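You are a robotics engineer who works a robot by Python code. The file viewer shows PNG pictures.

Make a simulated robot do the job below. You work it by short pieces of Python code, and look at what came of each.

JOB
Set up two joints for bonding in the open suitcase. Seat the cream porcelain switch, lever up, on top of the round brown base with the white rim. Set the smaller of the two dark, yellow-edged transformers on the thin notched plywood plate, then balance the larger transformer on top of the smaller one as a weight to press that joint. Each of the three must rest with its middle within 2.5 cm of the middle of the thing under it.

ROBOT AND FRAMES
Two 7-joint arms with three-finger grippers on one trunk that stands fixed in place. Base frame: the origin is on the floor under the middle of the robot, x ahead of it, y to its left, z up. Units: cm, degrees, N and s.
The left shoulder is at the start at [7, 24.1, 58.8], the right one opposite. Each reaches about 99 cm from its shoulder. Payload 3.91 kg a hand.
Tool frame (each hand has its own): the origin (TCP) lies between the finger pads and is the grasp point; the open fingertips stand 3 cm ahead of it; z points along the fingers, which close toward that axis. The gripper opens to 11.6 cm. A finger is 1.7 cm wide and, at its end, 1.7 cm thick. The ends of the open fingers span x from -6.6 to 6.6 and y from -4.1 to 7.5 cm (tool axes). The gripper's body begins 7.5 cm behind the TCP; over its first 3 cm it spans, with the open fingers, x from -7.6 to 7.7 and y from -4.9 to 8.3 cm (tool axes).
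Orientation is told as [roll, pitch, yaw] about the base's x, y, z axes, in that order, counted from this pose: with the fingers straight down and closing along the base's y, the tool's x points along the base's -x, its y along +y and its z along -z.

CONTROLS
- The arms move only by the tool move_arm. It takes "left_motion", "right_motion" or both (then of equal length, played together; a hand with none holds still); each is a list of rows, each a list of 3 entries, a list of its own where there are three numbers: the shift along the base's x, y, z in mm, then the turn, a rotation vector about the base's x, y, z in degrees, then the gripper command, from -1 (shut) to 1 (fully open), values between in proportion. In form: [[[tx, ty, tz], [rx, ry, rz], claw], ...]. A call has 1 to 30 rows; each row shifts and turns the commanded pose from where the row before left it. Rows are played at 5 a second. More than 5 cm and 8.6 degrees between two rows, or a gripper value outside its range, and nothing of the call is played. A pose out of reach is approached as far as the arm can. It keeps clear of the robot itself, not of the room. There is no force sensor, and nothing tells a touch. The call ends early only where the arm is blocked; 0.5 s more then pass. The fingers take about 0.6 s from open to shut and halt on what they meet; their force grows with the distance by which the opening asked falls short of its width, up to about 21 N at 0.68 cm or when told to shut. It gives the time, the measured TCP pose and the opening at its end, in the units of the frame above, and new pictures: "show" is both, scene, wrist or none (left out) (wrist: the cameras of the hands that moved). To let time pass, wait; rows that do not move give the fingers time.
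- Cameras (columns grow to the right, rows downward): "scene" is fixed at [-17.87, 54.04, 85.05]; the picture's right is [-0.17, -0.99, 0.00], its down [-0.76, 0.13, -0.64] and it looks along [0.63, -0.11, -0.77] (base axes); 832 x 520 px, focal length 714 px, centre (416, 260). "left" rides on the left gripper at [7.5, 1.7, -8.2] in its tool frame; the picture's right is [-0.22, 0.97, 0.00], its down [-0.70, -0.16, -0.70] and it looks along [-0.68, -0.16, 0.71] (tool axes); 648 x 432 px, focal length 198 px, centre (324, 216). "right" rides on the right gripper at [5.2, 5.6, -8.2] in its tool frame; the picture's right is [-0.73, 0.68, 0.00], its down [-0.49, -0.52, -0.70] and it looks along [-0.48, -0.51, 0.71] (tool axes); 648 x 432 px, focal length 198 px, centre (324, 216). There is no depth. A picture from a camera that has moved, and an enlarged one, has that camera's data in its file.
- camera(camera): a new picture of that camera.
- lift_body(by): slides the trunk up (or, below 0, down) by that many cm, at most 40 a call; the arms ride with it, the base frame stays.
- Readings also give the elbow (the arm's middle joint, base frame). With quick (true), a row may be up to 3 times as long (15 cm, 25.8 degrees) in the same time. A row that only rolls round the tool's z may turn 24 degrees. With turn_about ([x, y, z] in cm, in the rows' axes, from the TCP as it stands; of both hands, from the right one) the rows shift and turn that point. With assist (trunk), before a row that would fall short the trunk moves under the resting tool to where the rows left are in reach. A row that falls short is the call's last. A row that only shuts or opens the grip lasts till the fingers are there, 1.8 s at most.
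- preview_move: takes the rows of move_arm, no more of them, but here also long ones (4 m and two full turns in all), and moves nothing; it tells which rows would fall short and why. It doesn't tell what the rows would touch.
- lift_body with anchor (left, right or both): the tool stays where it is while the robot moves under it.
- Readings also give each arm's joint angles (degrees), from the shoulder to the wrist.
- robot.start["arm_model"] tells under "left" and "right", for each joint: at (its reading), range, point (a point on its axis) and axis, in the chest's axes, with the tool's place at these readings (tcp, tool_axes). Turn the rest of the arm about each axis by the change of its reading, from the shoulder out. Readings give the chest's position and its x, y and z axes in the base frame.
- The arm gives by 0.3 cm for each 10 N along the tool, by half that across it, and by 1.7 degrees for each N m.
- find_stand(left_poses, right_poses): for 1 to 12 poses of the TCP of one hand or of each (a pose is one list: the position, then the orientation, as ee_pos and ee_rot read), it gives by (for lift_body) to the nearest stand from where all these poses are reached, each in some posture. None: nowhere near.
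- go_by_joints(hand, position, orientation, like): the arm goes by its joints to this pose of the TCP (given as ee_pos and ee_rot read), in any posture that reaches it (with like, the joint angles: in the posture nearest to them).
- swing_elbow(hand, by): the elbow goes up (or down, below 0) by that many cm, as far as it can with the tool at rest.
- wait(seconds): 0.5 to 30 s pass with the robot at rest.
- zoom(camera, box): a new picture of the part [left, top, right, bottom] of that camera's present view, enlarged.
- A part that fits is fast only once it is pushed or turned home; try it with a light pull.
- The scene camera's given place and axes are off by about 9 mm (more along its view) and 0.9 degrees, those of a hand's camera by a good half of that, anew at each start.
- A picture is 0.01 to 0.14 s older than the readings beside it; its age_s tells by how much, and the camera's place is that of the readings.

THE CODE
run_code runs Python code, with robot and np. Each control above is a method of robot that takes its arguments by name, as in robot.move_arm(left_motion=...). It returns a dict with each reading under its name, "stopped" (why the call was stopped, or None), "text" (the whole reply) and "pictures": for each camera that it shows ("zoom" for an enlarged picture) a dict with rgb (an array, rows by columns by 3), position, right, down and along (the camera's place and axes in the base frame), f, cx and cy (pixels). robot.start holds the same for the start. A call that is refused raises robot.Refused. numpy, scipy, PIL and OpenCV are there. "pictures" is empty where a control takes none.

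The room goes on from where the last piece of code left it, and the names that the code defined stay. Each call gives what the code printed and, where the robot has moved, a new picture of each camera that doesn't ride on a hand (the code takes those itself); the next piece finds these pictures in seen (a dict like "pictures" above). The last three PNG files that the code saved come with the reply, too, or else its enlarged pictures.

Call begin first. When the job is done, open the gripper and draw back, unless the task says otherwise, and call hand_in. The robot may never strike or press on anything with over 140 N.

Request:
begin()

```text
The code runs in /workdir/runs/start0.
time: 0.0
left_ee_pos: [33.62, 43.51, 31.2]
left_ee_rot: [-0.1, 0.1, 0.1]
left_grip_width: 11.6
left_joint angles: [159.0, 15.9, -33.2, 138.5, 0.9, -17.7, -28.5]
left_elbow: [22.12, 36.19, 90.6]
right_ee_pos: [43.37, 2.69, 22.28]
right_ee_rot: [0.0, 0.1, 0.0]
right_grip_width: 11.57
right_joint angles: [112.6, 7.3, 48.3, 113.5, 84.7, 54.9, -100.4]
right_elbow: [41.92, -26.28, 70.77]
trunk travel left (down, up): [-12.5, 71.5]
chest position: [0.18, 0.13, 58.77]
chest axes: [[1.0, -0.0002, -0.0033], [0.0002, 1.0, -0.0013], [0.0033, 0.0013, 1.0]]
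at 0 s; pictures: scene
```

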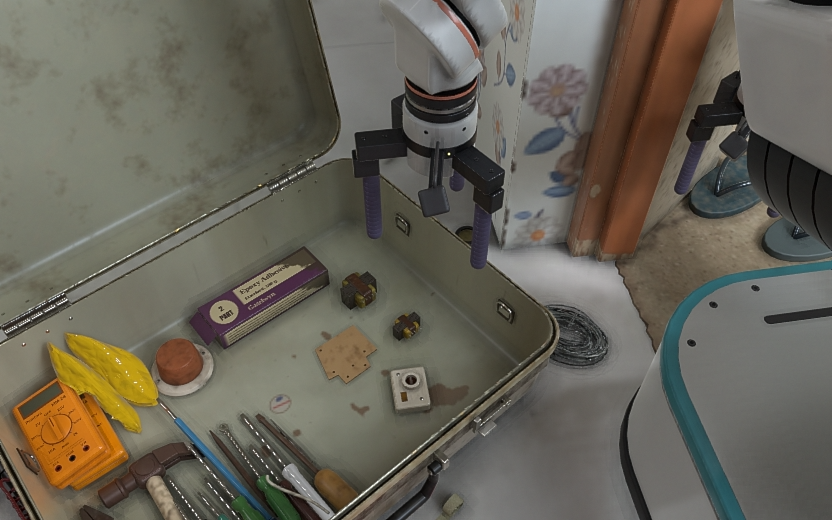

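```python
import json
from PIL import Image
def pr(r):
    print(r['text'])
print({k:(v if k not in('pictures',) else list(v)) for k,v in robot.start.items()})
z=robot.zoom(camera='scene',box=[280,250,460,430])
Image.fromarray(z['pictures']['zoom']['rgb']).save('z1.png')
z=robot.zoom(camera='scene',box=[130,310,250,420])
Image.fromarray(z['pictures']['zoom']['rgb']).save('z2.png')
l=robot.camera(camera='left')
print(l['text'])
Image.fromarray(l['pictures']['left']['rgb']).save('l.png')
print({k:v for k,v in l['pictures']['left'].items() if k!='rgb'})
```

```text
{'stopped': None, 'text': 'time: 0.0\nleft_ee_pos: [33.62, 43.51, 31.2]\nleft_ee_rot: [-0.1, 0.1, 0.1]\nleft_grip_width: 11.6\nleft_joint angles: [159.0, 15.9, -33.2, 138.5, 0.9, -17.7, -28.5]\nleft_elbow: [22.12, 36.19, 90.6]\nright_ee_pos: [43.37, 2.69, 22.28]\nright_ee_rot: [0.0, 0.1, 0.0]\nright_grip_width: 11.57\nright_joint angles: [112.6, 7.3, 48.3, 113.5, 84.7, 54.9, -100.4]\nright_elbow: [41.92, -26.28, 70.77]\ntrunk travel left (down, up): [-12.5, 71.5]\nchest position: [0.18, 0.13, 58.77]\nchest axes: [[1.0, -0.0002, -0.0033], [0.0002, 1.0, -0.0013], [0.0033, 0.0013, 1.0]]', 'time': 0.0, 'left_ee_pos': [33.62, 43.51, 31.2], 'left_ee_rot': [-0.1, 0.1, 0.1], 'left_grip_width': 11.6, 'left_joint angles': [159.0, 15.9, -33.2, 138.5, 0.9, -17.7, -28.5], 'left_elbow': [22.12, 36.19, 90.6], 'right_ee_pos': [43.37, 2.69, 22.28], 'right_ee_rot': [0.0, 0.1, 0.0], 'right_grip_width': 11.57, 'right_joint angles': [112.6, 7.3, 48.3, 113.5, 84.7, 54.9, -100.4], 'right_elbow': [41.92, -26.28, 70.77], 'trunk travel left (down, up)': [-12.5, 71.5], 'chest position': [0.18, 0.13, 58.77], 'chest axes': [[1.0, -0.0002, -0.0033], [0.0002, 1.0, -0.0013], [0.0033, 0.0013, 1.0]], 'pictures': ['scene', 'right', 'left'], 'arm_model':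 {'left': {'at': [158.96, 15.91, -33.2, 138.47, 0.89, -17.69, -28.52], 'range': [[-66.0, 170.0], [-23.0, 147.0], [-147.0, 147.0], [2.0, 144.0], [-164.0, 164.0], [-164.0, 164.0], [-172.0, 172.0]], 'point': [[6.81, 16.43, 0.08], [6.81, 24.02, 0.09], [10.61, 27.05, 10.07], [21.84, 35.84, 31.94], [27.18, 39.53, 20.8], [33.2, 43.37, -4.73], [33.23, 43.38, -10.23]], 'axis': [[0.0, -1.0, -0.0013], [-0.9345, -0.0005, 0.3559], [-0.3422, -0.273, -0.8991], [-0.5934, 0.8047, -0.0185], [-0.2269, -0.1452, 0.963], [0.4106, -0.7616, 0.5013], [-0.0057, -0.0016, 1.0]], 'slides': [False, False, False, False, False, False, False], 'tcp': [33.33, 43.41, -27.23], 'tool_axes': [[-1.0, 0.0001, -0.0057], [0.0001, 1.0, 0.0016], [0.0057, 0.0016, -1.0]]}, 'right': {'at': [112.63, 7.3, 48.33, 113.52, 84.67, 54.88, -100.45], 'range': [[-66.0, 170.0], [-23.0, 147.0], [-147.0, 147.0], [2.0, 144.0], [-164.0, 164.0], [-164.0, 164.0], [-172.0, 172.0]], 'point': [[6.81, -16.58, 0.04], [6.81, -24.17, 0.03], [16.96, -25.59, 4.3], [41.77, -26.48, 12.39], [44.34, -16.78, 4.3], [43.06, 2.6, -13.75], [43.09, 2.61, -19.25]], 'axis': [[0.0, -1.0, -0.0013], [0.3878, 0.0012, -0.9217], [0.9143, -0.1275, 0.3845], [-0.2119, 0.6585, 0.7222], [-0.0483, 0.731, -0.6807], [-0.8487, 0.1582, -0.5047], [0.0056, 0.0016, -1.0]], 'slides': [False, False, False, False, False, False, False], 'tcp': [43.19, 2.64, -36.25], 'tool_axes': [[-1.0, 0.0004, -0.0056], [0.0004, 1.0, 0.0016], [0.0056, 0.0016, -1.0]]}}}
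taken
{'position': array([26.09, 45.25, 39.54]), 'right': array([ 0.2238,  0.9747, -0.0027]), 'down': array([ 0.6971, -0.1582,  0.6993]), 'along': array([ 0.6811, -0.1583, -0.7148]), 'f': 197.8, 'cx': 324.0, 'cy': 216.0, 'age_s': 0.089}
at 0 s; pictures: z1.png, z2.png, l.png
```

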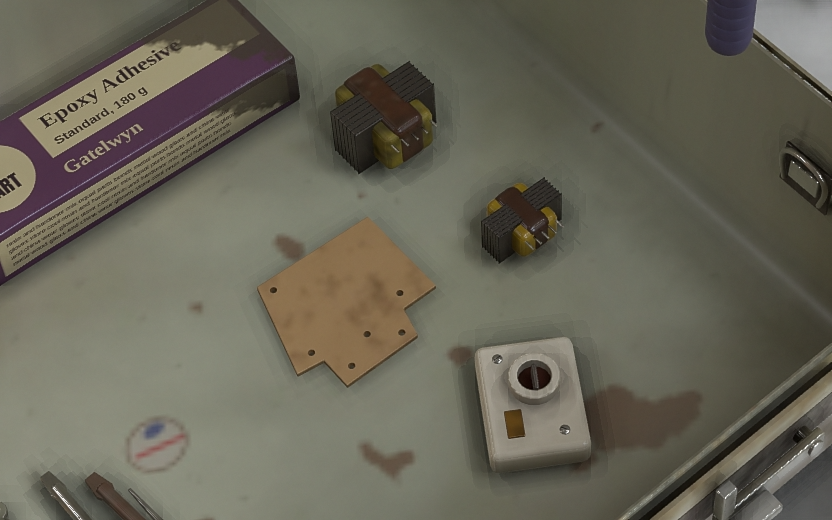

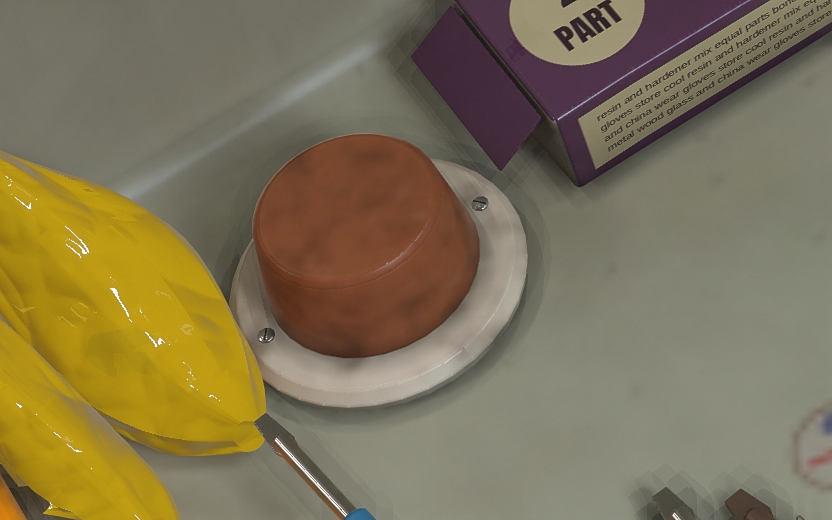

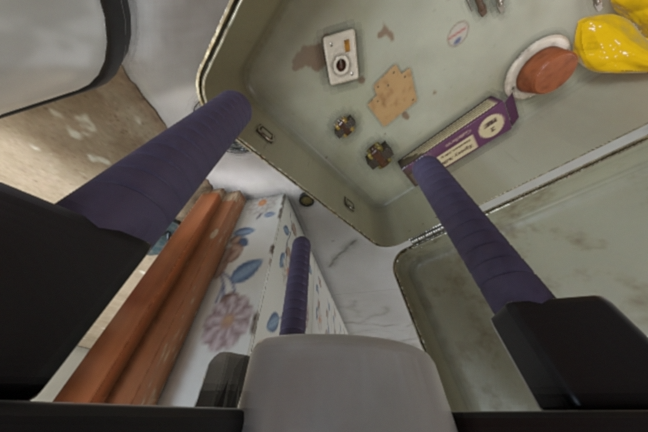

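```python
import cv2
from scipy.spatial.transform import Rotation as Rot
P={}
def zm(cam,box,name):
    z=robot.zoom(camera=cam,box=box)
    p=z['pictures']['zoom']; P[name]=p
    Image.fromarray(p['rgb']).save(name+'.png')
    print(name,p['rgb'].shape,{k:v for k,v in p.items() if k!='rgb'})
    return p
def ray(p,u,v):
    d=np.array(p['along'])+np.array(p['right'])*(u-p['cx'])/p['f']+np.array(p['down'])*(v-p['cy'])/p['f']
    return np.array(p['position'],float),d/np.linalg.norm(d)
def onz(p,u,v,z):
    o,d=ray(p,u,v); return o+d*(z-o[2])/d[2]
def proj(p,X):
    X=np.array(X,float)-p['position']
    w=X@np.array(p['along'])
    return np.stack([p['cx']+p['f']*(X@np.array(p['right']))/w,p['cy']+p['f']*(X@np.array(p['down']))/w],-1)
def tri(*obs):
    A=np.zeros((3,3));b=np.zeros(3);R=[]
    for p,u,v in obs:
        o,d=ray(p,u,v);M=np.eye(3)-np.outer(d,d);A+=M;b+=M@o;R.append((o,M))
    X=np.linalg.solve(A,b)
    return X.round(2),[round(float(np.linalg.norm(M@(X-o))),2) for o,M in R]
zm('scene',[280,250,460,430],'s1')
zm('left',[290,10,470,190],'l1')
zm('left',[470,10,620,120],'l2')
```

```text
s1 (520, 832, 3) {'position': array([-17.87,  54.04,  85.05]), 'right': array([-0.1704, -0.9854,  0.    ]), 'down': array([-0.7555,  0.1306, -0.642 ]), 'along': array([ 0.6326, -0.1094, -0.7667]), 'f': 2063.7, 'cx': 548.9, 'cy': 28.9, 'age_s': 0.067}
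l1 (432, 648, 3) {'position': array([26.09, 45.25, 39.54]), 'right': array([ 0.2238,  0.9747, -0.0027]), 'down': array([ 0.6971, -0.1582,  0.6993]), 'along': array([ 0.6811, -0.1583, -0.7148]), 'f': 474.6, 'cx': 189.6, 'cy': 494.4, 'age_s': 0.089}
l2 (432, 648, 3) {'position': array([26.09, 45.25, 39.54]), 'right': array([ 0.2238,  0.9747, -0.0027]), 'down': array([ 0.6971, -0.1582,  0.6993]), 'along': array([ 0.6811, -0.1583, -0.7148]), 'f': 776.6, 'cx': -543.9, 'cy': 809.0, 'age_s': 0.089}
at 0 s; pictures: s1.png, l1.png, l2.png
```

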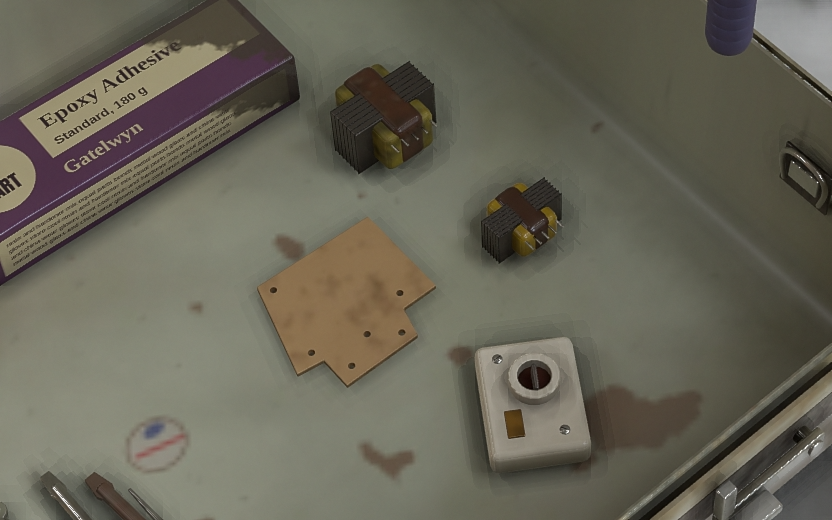

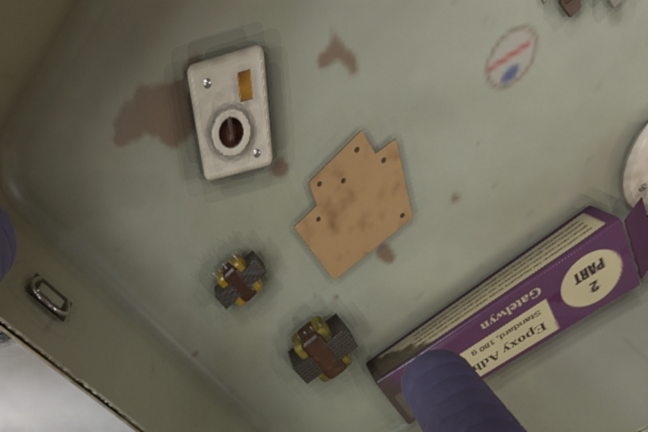

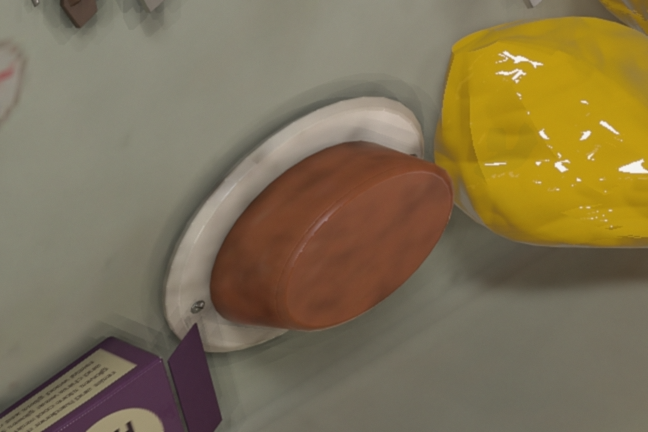

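```python
s1,l1,l2=P['s1'],P['l1'],P['l2']
s2=zm('scene',[130,310,250,420],'s2')
for n,a,b in [('plate holeA',(273,290),(402.5,215)),('hole',(311,352.5),(383.5,160)),('hole',(351.5,366),(356.5,149.5)),('hole',(367,334),(343,180.5)),('hole',(401.5,332),(319.5,184)),('hole',(400,293),(318.5,219)),
 ('corner',(367,218),(335,279)),('corner',(436,287),(295,227)),
 ('sw screw',(497,359),(256.5,153)),('sw screw',(565,429.5),(207,83)),('sw ring',(534,375),(230,132)),('brass',(514.5,424),(245,85)),
 ('small top',(524,208),(238,282)),('big top',(383,97),(322,354))]:
    print(n,tri((s1,*a),(l1,*b)))
print('base screw',tri((s2,480,203),(l2,198,306)))
print('base top',tri((s2,347,207),(l2,368,249)))
```

```text
s2 (520, 832, 3) {'position': array([-17.87,  54.04,  85.05]), 'right': array([-0.1704, -0.9854,  0.    ]), 'down': array([-0.7555,  0.1306, -0.642 ]), 'along': array([ 0.6326, -0.1094, -0.7667]), 'f': 3376.9, 'cx': 1484.4, 'cy': -236.4, 'age_s': 0.067}
plate holeA (array([39.07, 58.23, -0.72]), [0.37, 0.37])
hole (array([35.32, 56.75, -0.99]), [0.33, 0.33])
hole (array([34.33, 54.92, -1.17]), [0.33, 0.33])
hole (array([36.01, 53.99, -1.2 ]), [0.34, 0.34])
hole (array([35.89, 52.33, -1.33]), [0.34, 0.34])
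hole (array([38.18, 52.15, -1.34]), [0.37, 0.37])
corner (array([42.81, 53.24, -1.05]), [0.42, 0.42])
corner (array([38.45, 50.37, -1.7 ]), [0.4, 0.4])
sw screw (array([32.9 , 48.03, -0.3 ]), [0.27, 0.27])
sw screw (array([28.6 , 45.47, -0.32]), [0.22, 0.22])
sw ring (array([31.29, 46.47,  0.42]), [0.22, 0.22])
brass (array([29.2 , 47.77, -0.11]), [0.25, 0.25])
small top (array([40.96, 45.43,  0.23]), [0.3, 0.3])
big top (array([47.34, 51.49,  2.68]), [0.25, 0.25])
base screw (array([40.58, 74.15,  0.56]), [0.3, 0.3])
base top (array([38.68, 77.  ,  4.01]), [0.26, 0.26])
at 0 s; pictures: s2.png
```

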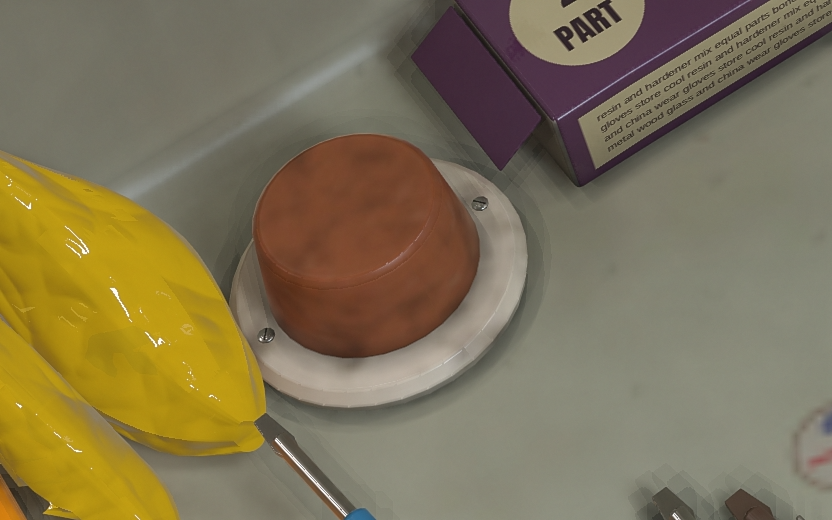

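```python
s0=robot.camera(camera='scene')['pictures']['scene']; P['s0']=s0
l0=robot.camera(camera='left')['pictures']['left']; P['l0']=l0
print('hinge R',tri((s0,292,175),(l0,428,235)))
print('latch loop far',tri((s0,402,223),(l0,349,204)))
print('latch loop near',tri((s0,505,311),(l0,265,133)))
for z in (12,14,16):
  print(z,[onz(s0,u,v,z).round(1).tolist() for u,v in [(0,340),(292,175),(350,160),(556,330),(335,518),(0,450)]])
zm('scene',[0,0,416,260],'s3')
zm('left',[324,100,648,432],'l3')
zm('scene',[330,130,600,400],'s4')
```

```text
hinge R (array([60.17, 58.74, 13.72]), [0.23, 0.23])
latch loop far (array([52.01, 44.15,  9.61]), [0.34, 0.34])
latch loop near (array([37.2 , 32.03,  4.76]), [0.01, 0.01])
12 [[38.5, 95.8, 12.0], [61.7, 58.9, 12.0], [63.5, 50.1, 12.0], [28.4, 28.5, 12.0], [9.9, 57.7, 12.0], [23.5, 92.9, 12.0]]
14 [[37.0, 94.6, 14.0], [59.5, 58.8, 14.0], [61.3, 50.2, 14.0], [27.1, 29.2, 14.0], [9.1, 57.6, 14.0], [22.4, 91.9, 14.0]]
16 [[35.4, 93.5, 16.0], [57.4, 58.7, 16.0], [59.1, 50.3, 16.0], [25.8, 29.9, 16.0], [8.3, 57.5, 16.0], [21.2, 90.8, 16.0]]
s3 (520, 832, 3) {'position': array([-17.87,  54.04,  85.05]), 'right': array([-0.1704, -0.9854,  0.    ]), 'down': array([-0.7555,  0.1306, -0.642 ]), 'along': array([ 0.6326, -0.1094, -0.7667]), 'f': 1428.7, 'cx': 832.0, 'cy': 520.0, 'age_s': 0.067}
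l3 (432, 648, 3) {'position': array([26.09, 45.25, 39.54]), 'right': array([ 0.2238,  0.9747, -0.0027]), 'down': array([ 0.6971, -0.1582,  0.6993]), 'along': array([ 0.6811, -0.1583, -0.7148]), 'f': 257.3, 'cx': 226.4, 'cy': 150.9, 'age_s': 0.089}
s4 (520, 832, 3) {'position': array([-17.87,  54.04,  85.05]), 'right': array([-0.1704, -0.9854,  0.    ]), 'down': array([-0.7555,  0.1306, -0.642 ]), 'along': array([ 0.6326, -0.1094, -0.7667]), 'f': 1375.8, 'cx': 321.6, 'cy': 250.4, 'age_s': 0.067}
at 0 s; pictures: s3.png, l3.png, s4.png
```

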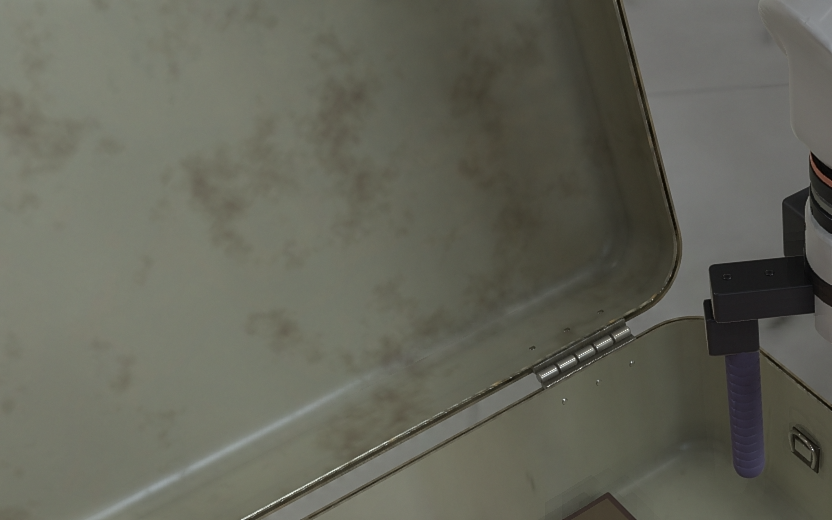

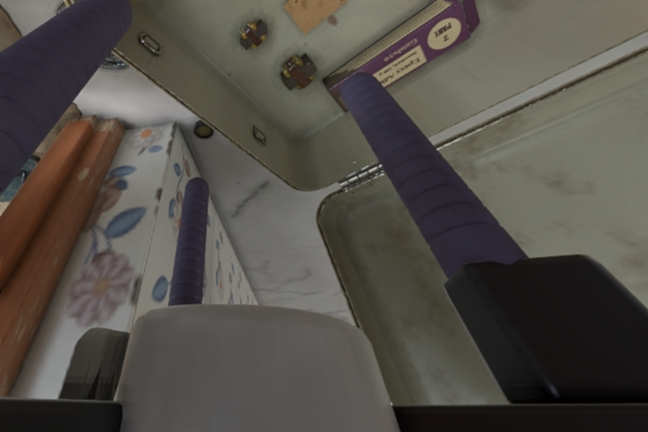

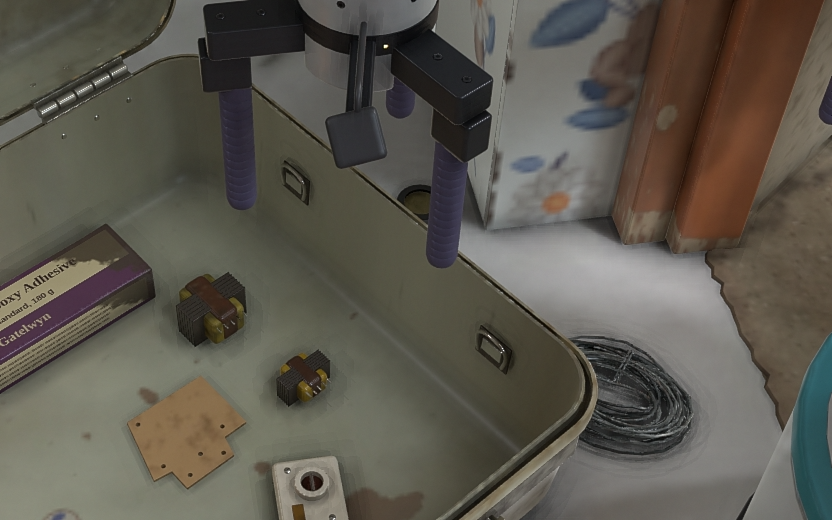

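```python
def plane(p,a,b):
    o,d1=ray(p,*a);_,d2=ray(p,*b);n=np.cross(d1,d2);return o,n/np.linalg.norm(n)
o1,n1=plane(P['s3'],(620,0),(675,220)); o2,n2=plane(P['l3'],(322,240),(370,380))
d=np.cross(n1,n2);d/=np.linalg.norm(d);print('lid edge dir',d)
for uv in [(620,0),(675,220)]:
    o,r=ray(P['s3'],*uv);t=(o2-o)@n2/(r@n2);print(o+t*r)
R0=np.diag([-1.,1,-1])
def RM(rpy): return Rot.from_euler('xyz',rpy,degrees=True).as_matrix()@R0
ST={'r':robot.start,'g':1.0}
def cur():
    r=ST['r'];return np.array(r['left_ee_pos']),RM(r['left_ee_rot'])
def rows_to(pos,rpy,g,step=4.0,rstep=8.0,frm=None):
    p,R=cur() if frm is None else frm
    dp=np.array(pos,float)-p
    rv=Rot.from_matrix(RM(rpy)@R.T).as_rotvec(degrees=True)
    n=int(max(1,np.ceil(np.linalg.norm(dp)/step),np.ceil(np.linalg.norm(rv)/rstep)))
    return [[(dp*10/n).tolist(),(rv/n).tolist(),float(g)] for _ in range(n)]
def brief(r):
    print('t',r['time'],'pos',r['left_ee_pos'],'rot',r['left_ee_rot'],'w',r['left_grip_width'],'J',r['left_joint angles'],'elb',r['left_elbow'],'STOP' if r['stopped'] else '',r['stopped'] or '')
def go(pos,rpy,g=None,step=4.0,rstep=8.0,settle=1):
    if g is None:g=ST['g']
    rows=rows_to(pos,rpy,g,step,rstep)+[[[0,0,0],[0,0,0],float(g)]]*settle
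    for i in range(0,len(rows),30):
        r=robot.move_arm(left_motion=rows[i:i+30]);ST['r']=r;ST['g']=g
        if r['stopped']:print(r['text']);break
    brief(r);return r
V={}
def view(name,save=True):
    c=robot.camera(camera='left');p=c['pictures']['left']
    p=dict(p);p['tcp'],p['R']=cur();V[name]=p
    if save:Image.fromarray(p['rgb']).save(name+'.png')
    return p
print(robot.preview_move(left_motion=rows_to([33,52,22],[0,0,0],1))['text'])
go([33,52,22],[0,0,0])
view('v1')
```

```text
lid edge dir [-0.41495135 -0.12473777 -0.90125239]
[72.27752067 53.00465594 33.54014242]
[65.90292115 51.08839913 19.69484929]
every row is in reach
t 2.1 pos [32.86, 52.04, 22.08] rot [-0.1, 0.1, 0.1] w 11.6 J [147.0, 32.4, -37.3, 125.7, -6.1, -10.9, -36.4] elb [25.5, 45.52, 82.63]
at 2 s; pictures: scene, v1.png
```

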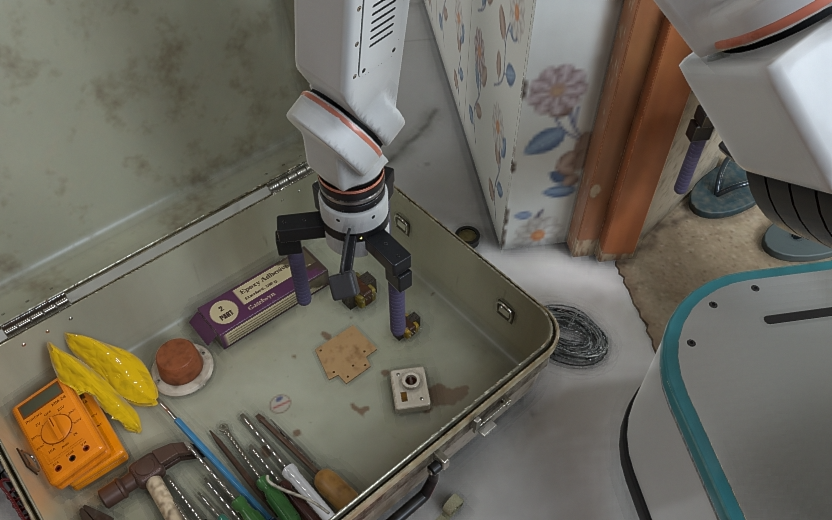

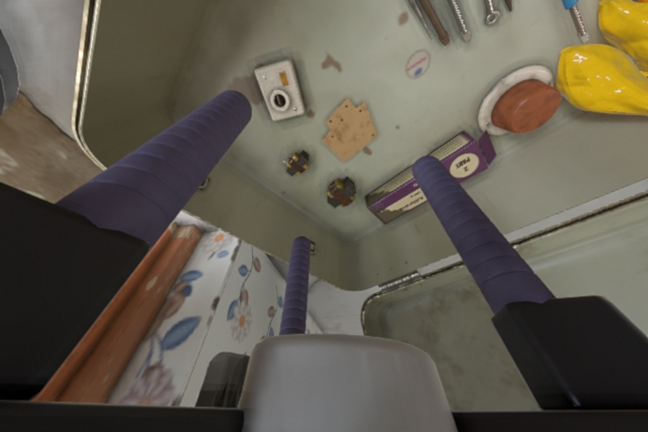

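```python
def shot(name,X,rad,cam='left'):
    p=robot.camera(camera=cam)['pictures'][cam]
    X=np.array(X,float)
    pts=np.array([X+[a*rad,b*rad,0] for a,b in[(1,0),(-1,0),(0,1),(0,-1),(.7,.7),(.7,-.7),(-.7,.7),(-.7,-.7)]])
    uv=proj(p,pts);lo=uv.min(0);hi=uv.max(0);H,W=p['rgb'].shape[:2]
    box=[int(max(0,lo[0])),int(max(0,lo[1])),int(min(W,hi[0])),int(min(H,hi[1]))]
    q=dict(robot.zoom(camera=cam,box=box)['pictures']['zoom']);q['tcp'],q['R']=cur();q['cam']=cam;V[name]=q
    Image.fromarray(q['rgb']).save(name+'.png');print(name,box,q['f'])
    return q
shot('a1',[38,50,0],12)
go([38,54,14],[0,0,0]);shot('a2',[38,50,0],12)
go([38,54,14],[0,0,-60]);shot('a3',[38,50,0],12)
```

```text
a1 [242, 39, 398, 198] 537.3
t 3.3 pos [37.98, 53.85, 14.08] rot [0.2, -0.1, 0.0] w 11.6 J [130.1, 37.6, -25.7, 111.8, -5.3, -9.9, -34.2] elb [30.69, 47.7, 74.8]  
a2 [166, 0, 401, 206] 414.7
t 5.5 pos [37.92, 53.94, 13.98] rot [-0.1, -0.2, -60.2] w 11.6 J [133.0, 43.0, -24.2, 111.3, -34.9, -13.0, -67.0] elb [27.83, 50.14, 74.55]  
a3 [206, 20, 414, 219] 429.3
at 6 s; pictures: scene, a1.png, a2.png, a3.png
```

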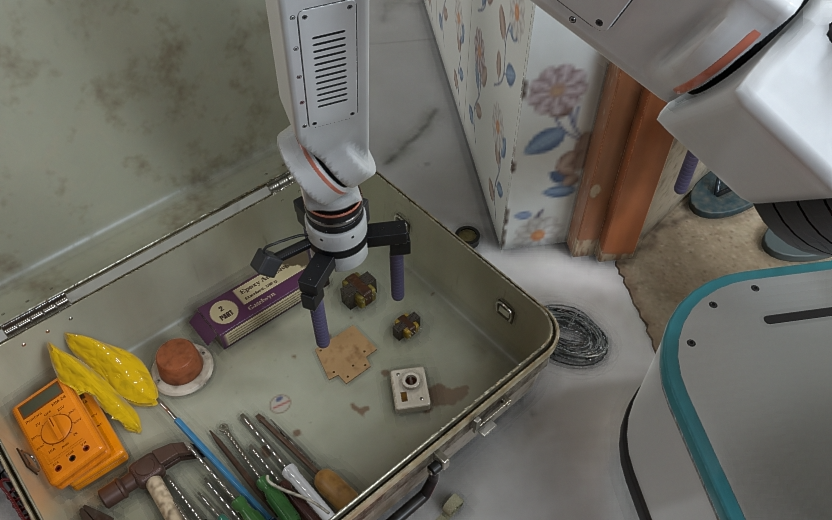

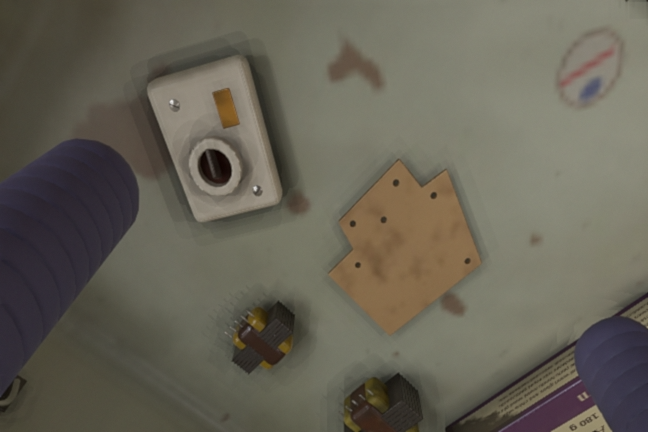

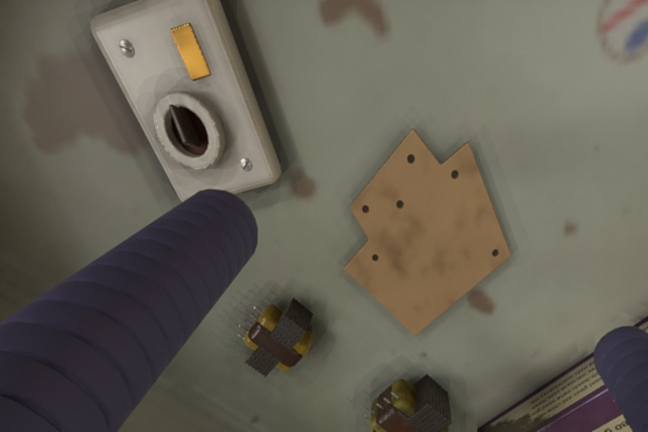

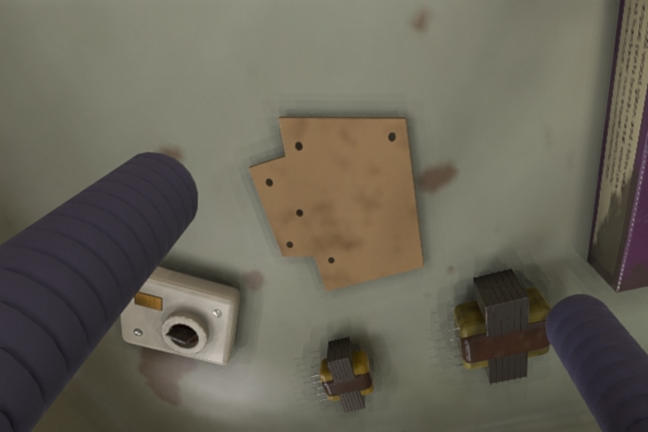

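```python
print(ST['r']['text'])
go([38,54,14],[0,0,-120]);shot('a4',[38,50,0],12)
go([38,54,14],[0,0,-20])
go([38,52,14],[0,0,60]);shot('a5',[38,50,0],12)
go([38,52,14],[0,0,120]);shot('a6',[38,50,0],12)
print(ST['r']['text'])
```

```text
time: 5.5
left_ee_pos: [37.92, 53.94, 13.98]
left_ee_rot: [-0.1, -0.2, -60.2]
left_grip_width: 11.6
left_joint angles: [133.0, 43.0, -24.2, 111.3, -34.9, -13.0, -67.0]
left_elbow: [27.83, 50.14, 74.55]
right_ee_pos: [43.4, 2.71, 22.29]
right_ee_rot: [0.0, 0.1, 0.0]
right_grip_width: 11.57
right_joint angles: [112.6, 7.3, 48.4, 113.5, 84.8, 55.0, -100.6]
right_elbow: [42.1, -26.28, 71.08]
left joints allow a turn about the tool's z of: [140.0, -330.0]
trunk travel left (down, up): [-12.5, 71.5]
chest position: [0.2, 0.16, 58.77]
chest axes: [[1.0, 0.0, -0.0036], [0.0, 1.0, -0.0019], [0.0036, 0.0019, 1.0]]
t 7.6 pos [38.11, 54.11, 14.0] rot [-0.2, 0.3, -120.3] w 11.6 J [138.2, 51.2, -22.2, 111.2, -60.8, -21.0, -102.9] elb [23.86, 53.59, 73.27]  
a4 [247, 1, 453, 219] 391.9
t 10.6 pos [38.02, 54.08, 14.05] rot [0.2, -0.2, -19.5] w 11.6 J [130.6, 39.2, -25.2, 111.4, -15.4, -10.2, -44.7] elb [30.08, 48.46, 74.81]  
t 13.0 pos [37.99, 51.85, 13.85] rot [0.0, 0.1, 60.2] w 11.6 J [127.3, 32.7, -25.4, 113.6, 23.6, -8.6, 0.6] elb [33.43, 45.24, 75.1]  
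a5 [193, 0, 426, 198] 431.5
t 15.5 pos [38.05, 51.91, 14.06] rot [0.1, 0.0, 119.6] w 11.6 J [125.0, 28.2, -27.3, 113.6, 51.4, -11.9, 36.9] elb [34.52, 43.08, 74.67]  
a6 [201, 0, 461, 192] 444.9
time: 15.5
left_ee_pos: [38.05, 51.91, 14.06]
left_ee_rot: [0.1, 0.0, 119.6]
left_grip_width: 11.6
left_joint angles: [125.0, 28.2, -27.3, 113.6, 51.4, -11.9, 36.9]
left_elbow: [34.52, 43.08, 74.67]
right_ee_pos: [43.39, 2.71, 22.29]
right_ee_rot: [0.0, 0.1, 0.0]
right_grip_width: 11.57
right_joint angles: [112.6, 7.3, 48.4, 113.5, 84.8, 55.0, -100.6]
right_elbow: [42.11, -26.34, 70.87]
left joints allow a turn about the tool's z of: [330.0, -150.0]
trunk travel left (down, up): [-12.5, 71.5]
chest position: [0.21, 0.15, 58.77]
chest axes: [[1.0, -0.0001, -0.0038], [0.0001, 1.0, -0.0016], [0.0038, 0.0016, 1.0]]
at 15 s; pictures: scene, a4.png, a5.png, a6.png
```

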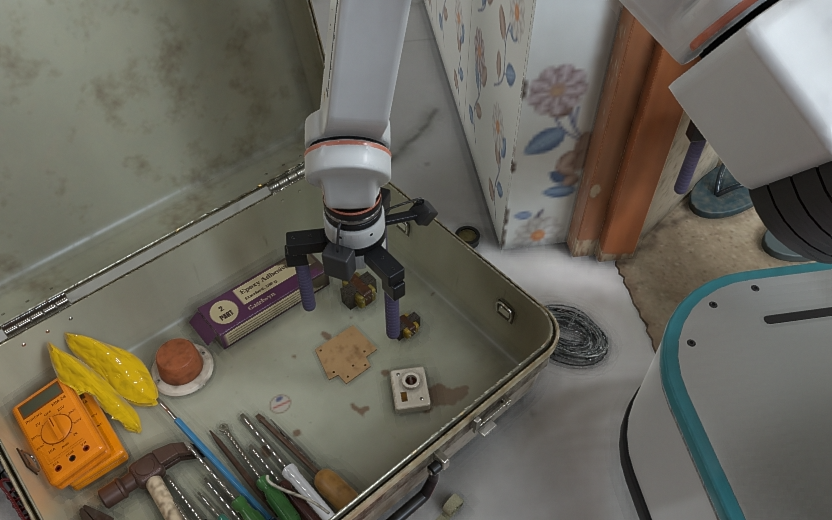

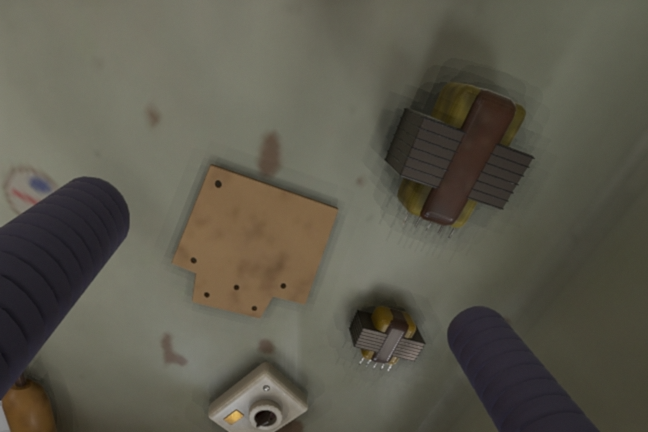

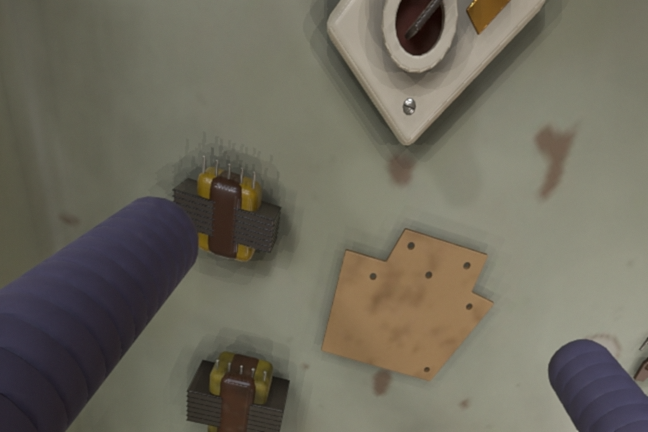

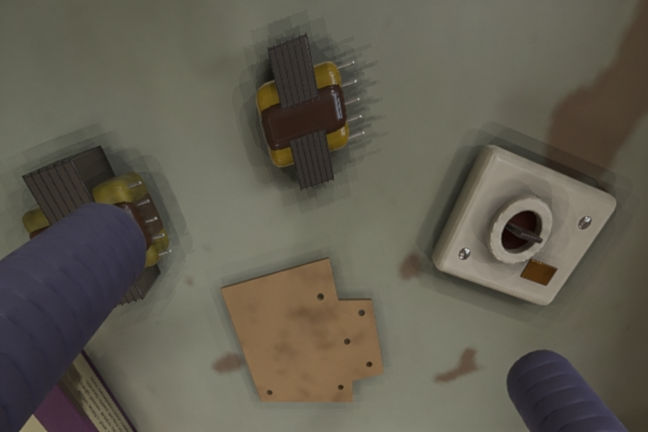

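```python
from scipy.optimize import least_squares
V['l1']=dict(P['l1'],tcp=np.array(robot.start['left_ee_pos']),R=RM(robot.start['left_ee_rot']),cam='left')
V['l2']=dict(P['l2'],tcp=np.array(robot.start['left_ee_pos']),R=RM(robot.start['left_ee_rot']),cam='left')
for k in('s1','s2','s0'):V[k]=dict(P[k],cam='scene')
V['v1']['cam']='left'
holes={'a1':[(467,261),(433.5,195.5),(395.5,183),(383.5,219.5),(352.5,224),(358,265)],
'a2':[(495,253),(455,174),(411,159),(400,204),(365,209),(375,257.5)],
'a3':[(392,137),(299,146),(269,182.5),(299.5,213),(290,244.5),(331,260)],
'a4':[(218,184),(193.5,260.5),(207,294.5),(236.5,287),(254,308),(283,286)],
'a5':[(427,369),(469,306.5),(467,265.5),(429,274.5),(411,246),(373,276.5)],
'a6':[(269.5,392),(341,387),(369,364),(347,341.5),(361.5,313),(320.5,297)],
'l1':[(402.5,215),(383.5,160),(356.5,149.5),(343,180.5),(319.5,184),(318.5,219)],
's1':[(273,290),(311,352.5),(351.5,366),(367,334),(401.5,332),(400,293)]}
def refine(img,u,v,r=6):
    g=img.astype(float)[...,0];u0,v0=int(round(u)),int(round(v))
    w=g[v0-r:v0+r+1,u0-r:u0+r+1];t=np.clip((np.median(np.r_[w[0],w[-1],w[:,0],w[:,-1]])*.8-w),0,None)
    yy,xx=np.mgrid[-r:r+1,-r:r+1]
    return u0+(t*xx).sum()/t.sum()+.5,v0+(t*yy).sum()/t.sum()+.5
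OBS=[]
for k,L in holes.items():
    for i,(u,v) in enumerate(L):
        OBS.append(('h%d'%i,k,*refine(V[k]['rgb'],u,v)))
for k,uv in {'s1':(497,359),'l1':(256.5,153),'a1':(257.5,190),'a2':(246,164),'a3':(217,314),'a4':(266.5,388),'a5':(409,106),'a6':(464.5,254)}.items():OBS.append(('sw1',k,*uv))
for k,uv in {'s1':(565,429.5),'l1':(207,83),'a1':(174,105),'a2':(127,47),'a3':(138,332),'a6':(585,222.5)}.items():OBS.append(('sw2',k,*uv))
OBS+=[('bs','s2',480,203),('bs','l2',198,306)]
CAL={'left':np.zeros(7),'scene':np.zeros(7)}
def corr(p,c=None):
    if c is None:c=CAL[p['cam']]
    M=np.array([p['right'],p['down'],p['along']]).T
    M2=M@Rot.from_rotvec(c[3:6],degrees=True).as_matrix()
    q=dict(p);q['position']=np.array(p['position'])+M@c[:3];q['right'],q['down'],q['along']=M2.T
    return q
def BA():
    names=sorted({o[0] for o in OBS})
    X0=np.array([tri(*[(corr(V[k]),u,v) for n,k,u,v in OBS if n==m])[0] for m in names])
    def res(x):
        cal={'left':x[:6],'scene':x[6:12]};X=x[12:].reshape(-1,3);r=[]
        C={k:corr(V[k],cal[V[k]['cam']]) for k in {o[1] for o in OBS}}
        for n,k,u,v in OBS:
            Xi=X[names.index(n)];dist=(Xi-C[k]['position'])@C[k]['along']
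            r+=list((proj(C[k],Xi)-[u,v])*dist/C[k]['f']/0.05)
        r+=list(x[:3]/.3)+list(x[3:6]/.35)+list(x[6:9]/.6)+list(x[9:12]/.55)
        return np.array(r)
    s=least_squares(res,np.r_[np.zeros(12),X0.ravel()],loss='soft_l1')
    CAL['left']=s.x[:6];CAL['scene']=s.x[6:12]
    print({k:v.round(2) for k,v in CAL.items()},'rms cm',np.sqrt(np.mean(s.fun[:-12]**2))*.05)
    F=dict(zip(names,s.x[12:].reshape(-1,3)))
    for n in names:print(n,F[n].round(2))
    rr=s.fun[:-12].reshape(-1,2)*.05
    for k in sorted({o[1] for o in OBS}):print(k,rr[[o[1]==k for o in OBS]].mean(0).round(2),end='; ')
    return F
F=BA()
```

```text
{'left': array([ 0.01, -0.27, -0.41,  0.17, -0.03, -0.03]), 'scene': array([-0.19,  0.03,  0.08,  0.23, -0.22, -0.52])} rms cm 0.05514524774696489
bs [40.2  74.33  0.89]
h0 [38.46 58.31  0.29]
h1 [34.65 56.8   0.3 ]
h2 [33.64 54.99  0.3 ]
h3 [35.26 54.09  0.3 ]
h4 [35.08 52.45  0.32]
h5 [37.32 52.28  0.3 ]
sw1 [32.08 48.26  1.67]
sw2 [27.96 45.77  1.62]
a1 [0.   0.02]; a2 [ 0.   -0.03]; a3 [-0.08 -0.02]; a4 [ 0.15 -0.05]; a5 [-0.06  0.08]; a6 [0.07 0.02]; l1 [-0.01 -0.01]; l2 [0.02 0.02]; s1 [-0. -0.]; s2 [0.01 0.03];
at 15 s; pictures: none, as the robot has not moved
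```

```python
from PIL import ImageDraw
def ortho(name,c,z,half,px=400,grid=True,gain=1.3):
    p=corr(V[name]);s=px/(2*half)
    jj,ii=np.meshgrid(np.arange(px)+.5,np.arange(px)+.5)
    # up = +x, left = +y
    X=np.stack([c[0]+half-ii/s,c[1]+half-jj/s,np.full(ii.shape,z)],-1)
    uv=proj(p,X.reshape(-1,3)).reshape(px,px,2).astype(np.float32)-.5
    im=cv2.remap(p['rgb'],uv[...,0],uv[...,1],cv2.INTER_CUBIC)
    im=Image.fromarray(np.clip(255*(im/255.)**.75*gain/1.2,0,255).astype(np.uint8));d=ImageDraw.Draw(im)
    if grid:
        for x in range(int(np.ceil(c[0]-half)),int(c[0]+half)+1):
            d.text((0,(c[0]+half-x)*s-5),str(x),fill=(0,255,255))
            for y in range(int(np.ceil(c[1]-half)),int(c[1]+half)+1):
                a,b=(c[1]+half-y)*s,(c[0]+half-x)*s;d.ellipse([a-1,b-1,a+1,b+1],fill=(0,255,255))
        for y in range(int(np.ceil(c[1]-half)),int(c[1]+half)+1):d.text(((c[1]+half-y)*s-5,px-11),str(y),fill=(0,255,255))
    d.text((30,2),'%s z=%.2f'%(name,z),fill=(255,255,0))
    return im
def sheet(ims,fn,n=3):
    w,h=ims[0].size;S=Image.new('RGB',(w*min(n,len(ims)),h*((len(ims)+n-1)//n)))
    for i,m in enumerate(ims):S.paste(m,(w*(i%n),h*(i//n)))
    S.save(fn)
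def T(*o):return tri(*[(corr(V[k]),u,v) for k,u,v in o])
print('stain',T(('a1',535,239),('a2',570,228),('a3',420,19),('a4',153,116),('a5',464,403)))
sheet([ortho(k,[30,47],1.6,5) for k in('a1','a2','a3','a5','a6','s1')],'o1.png')
sheet([ortho(k,[39.7,45.6],2.2,3.5) for k in('a2','a3','a4','a5','a6','s1')],'o2.png')
sheet([ortho(k,[46.7,51.5],3.4,4) for k in('l1','a3','a4','a5','a6','s1')],'o3.png')
```

```text
stain (array([ 3.821e+01,  6.209e+01, -4.000e-02]), [0.04, 0.07, 0.09, 0.13, 0.07])
at 15 s; pictures: o1.png, o2.png, o3.png
```

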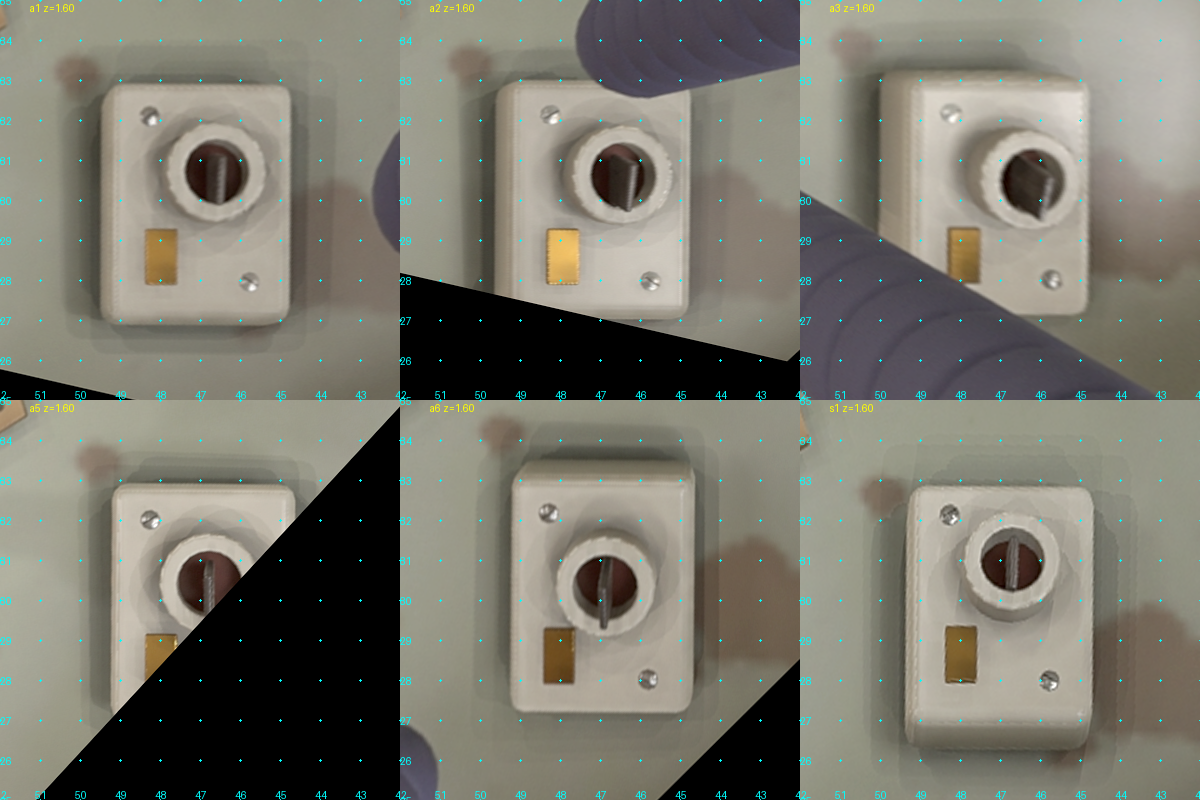

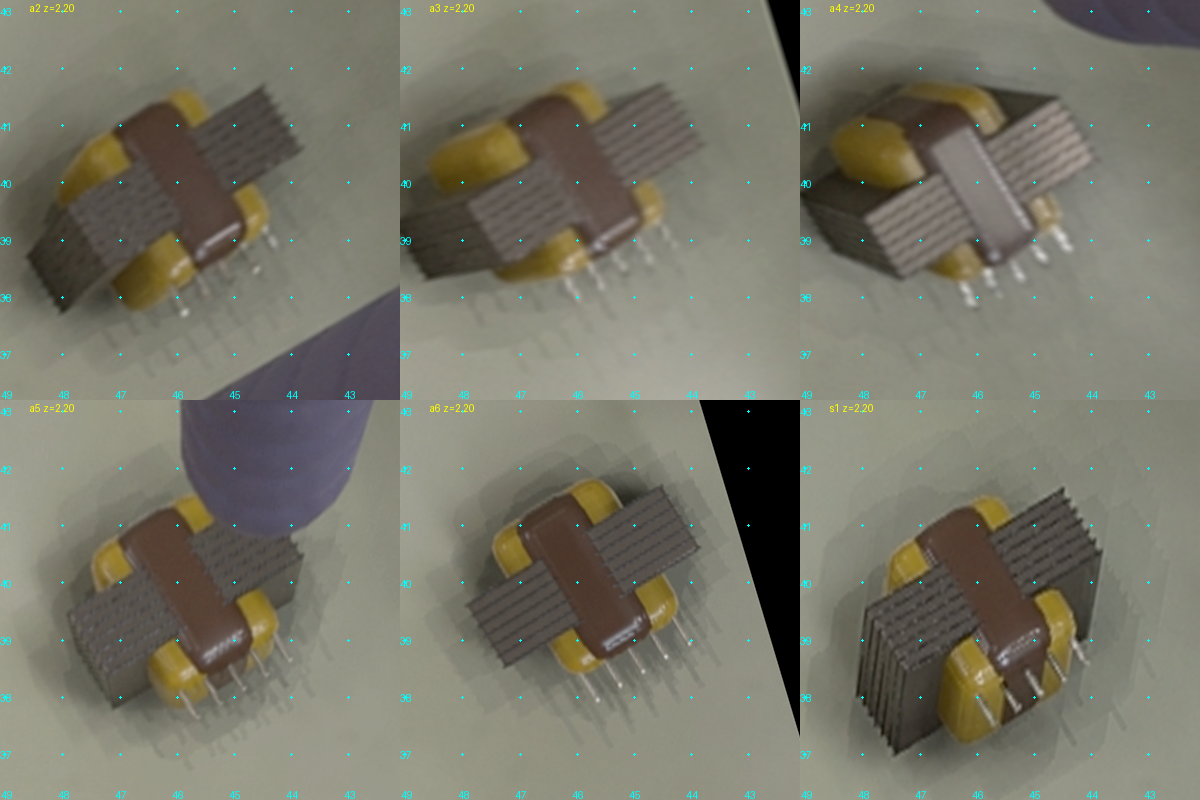

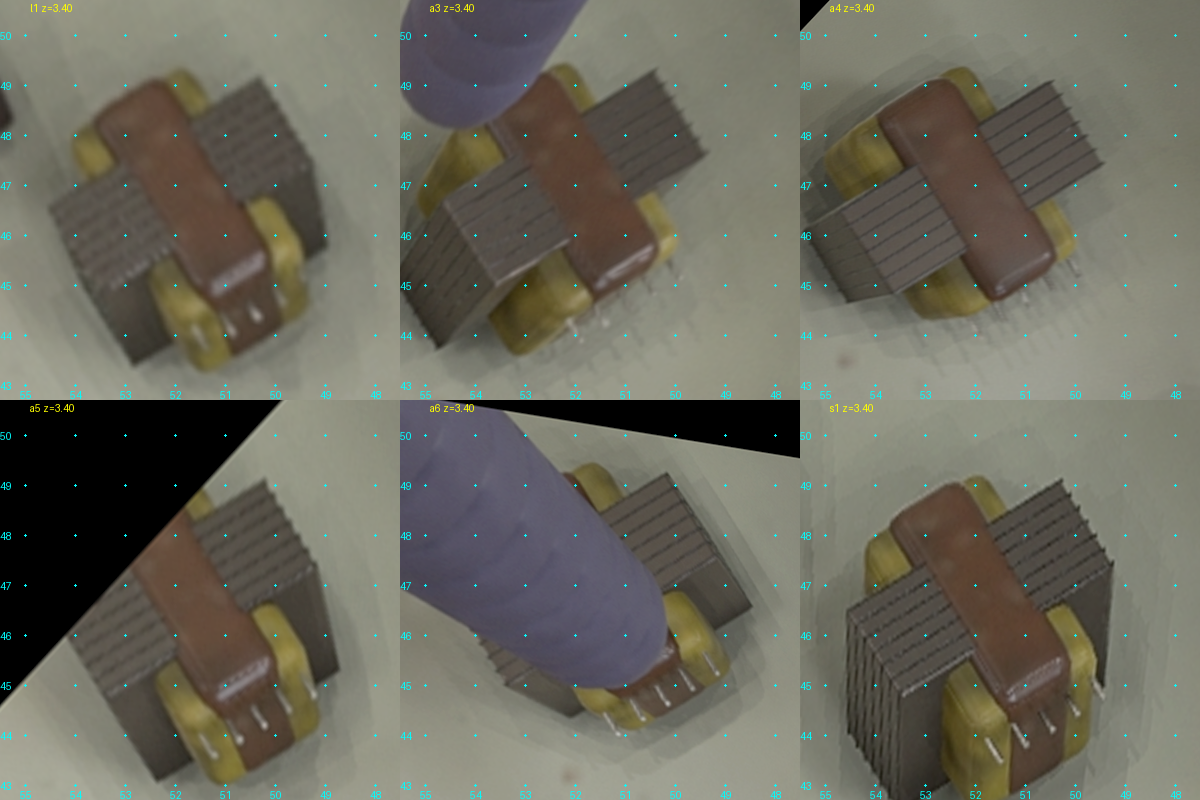

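```python
zm('scene',[260,150,460,350],'g1')
go([38,52,14],[0,0,120],g=0.0,settle=4)
zm('scene',[260,150,460,350],'g2')
view('g3')
```

```text
g1 (520, 832, 3) {'position': array([-17.87,  54.04,  85.05]), 'right': array([-0.1704, -0.9854,  0.    ]), 'down': array([-0.7555,  0.1306, -0.642 ]), 'along': array([ 0.6326, -0.1094, -0.7667]), 'f': 1857.3, 'cx': 561.6, 'cy': 286.0, 'age_s': 0.065}
t 16.5 pos [37.94, 52.08, 14.08] rot [0.3, -0.1, 119.9] w 5.86 J [124.7, 28.1, -27.5, 113.3, 51.6, -12.5, 37.4] elb [34.88, 42.97, 74.58]  
g2 (520, 832, 3) {'position': array([-17.87,  54.04,  85.05]), 'right': array([-0.1704, -0.9854,  0.    ]), 'down': array([-0.7555,  0.1306, -0.642 ]), 'along': array([ 0.6326, -0.1094, -0.7667]), 'f': 1857.3, 'cx': 561.6, 'cy': 286.0, 'age_s': 0.082}
at 17 s; pictures: scene, g1.png, g2.png, g3.png
```

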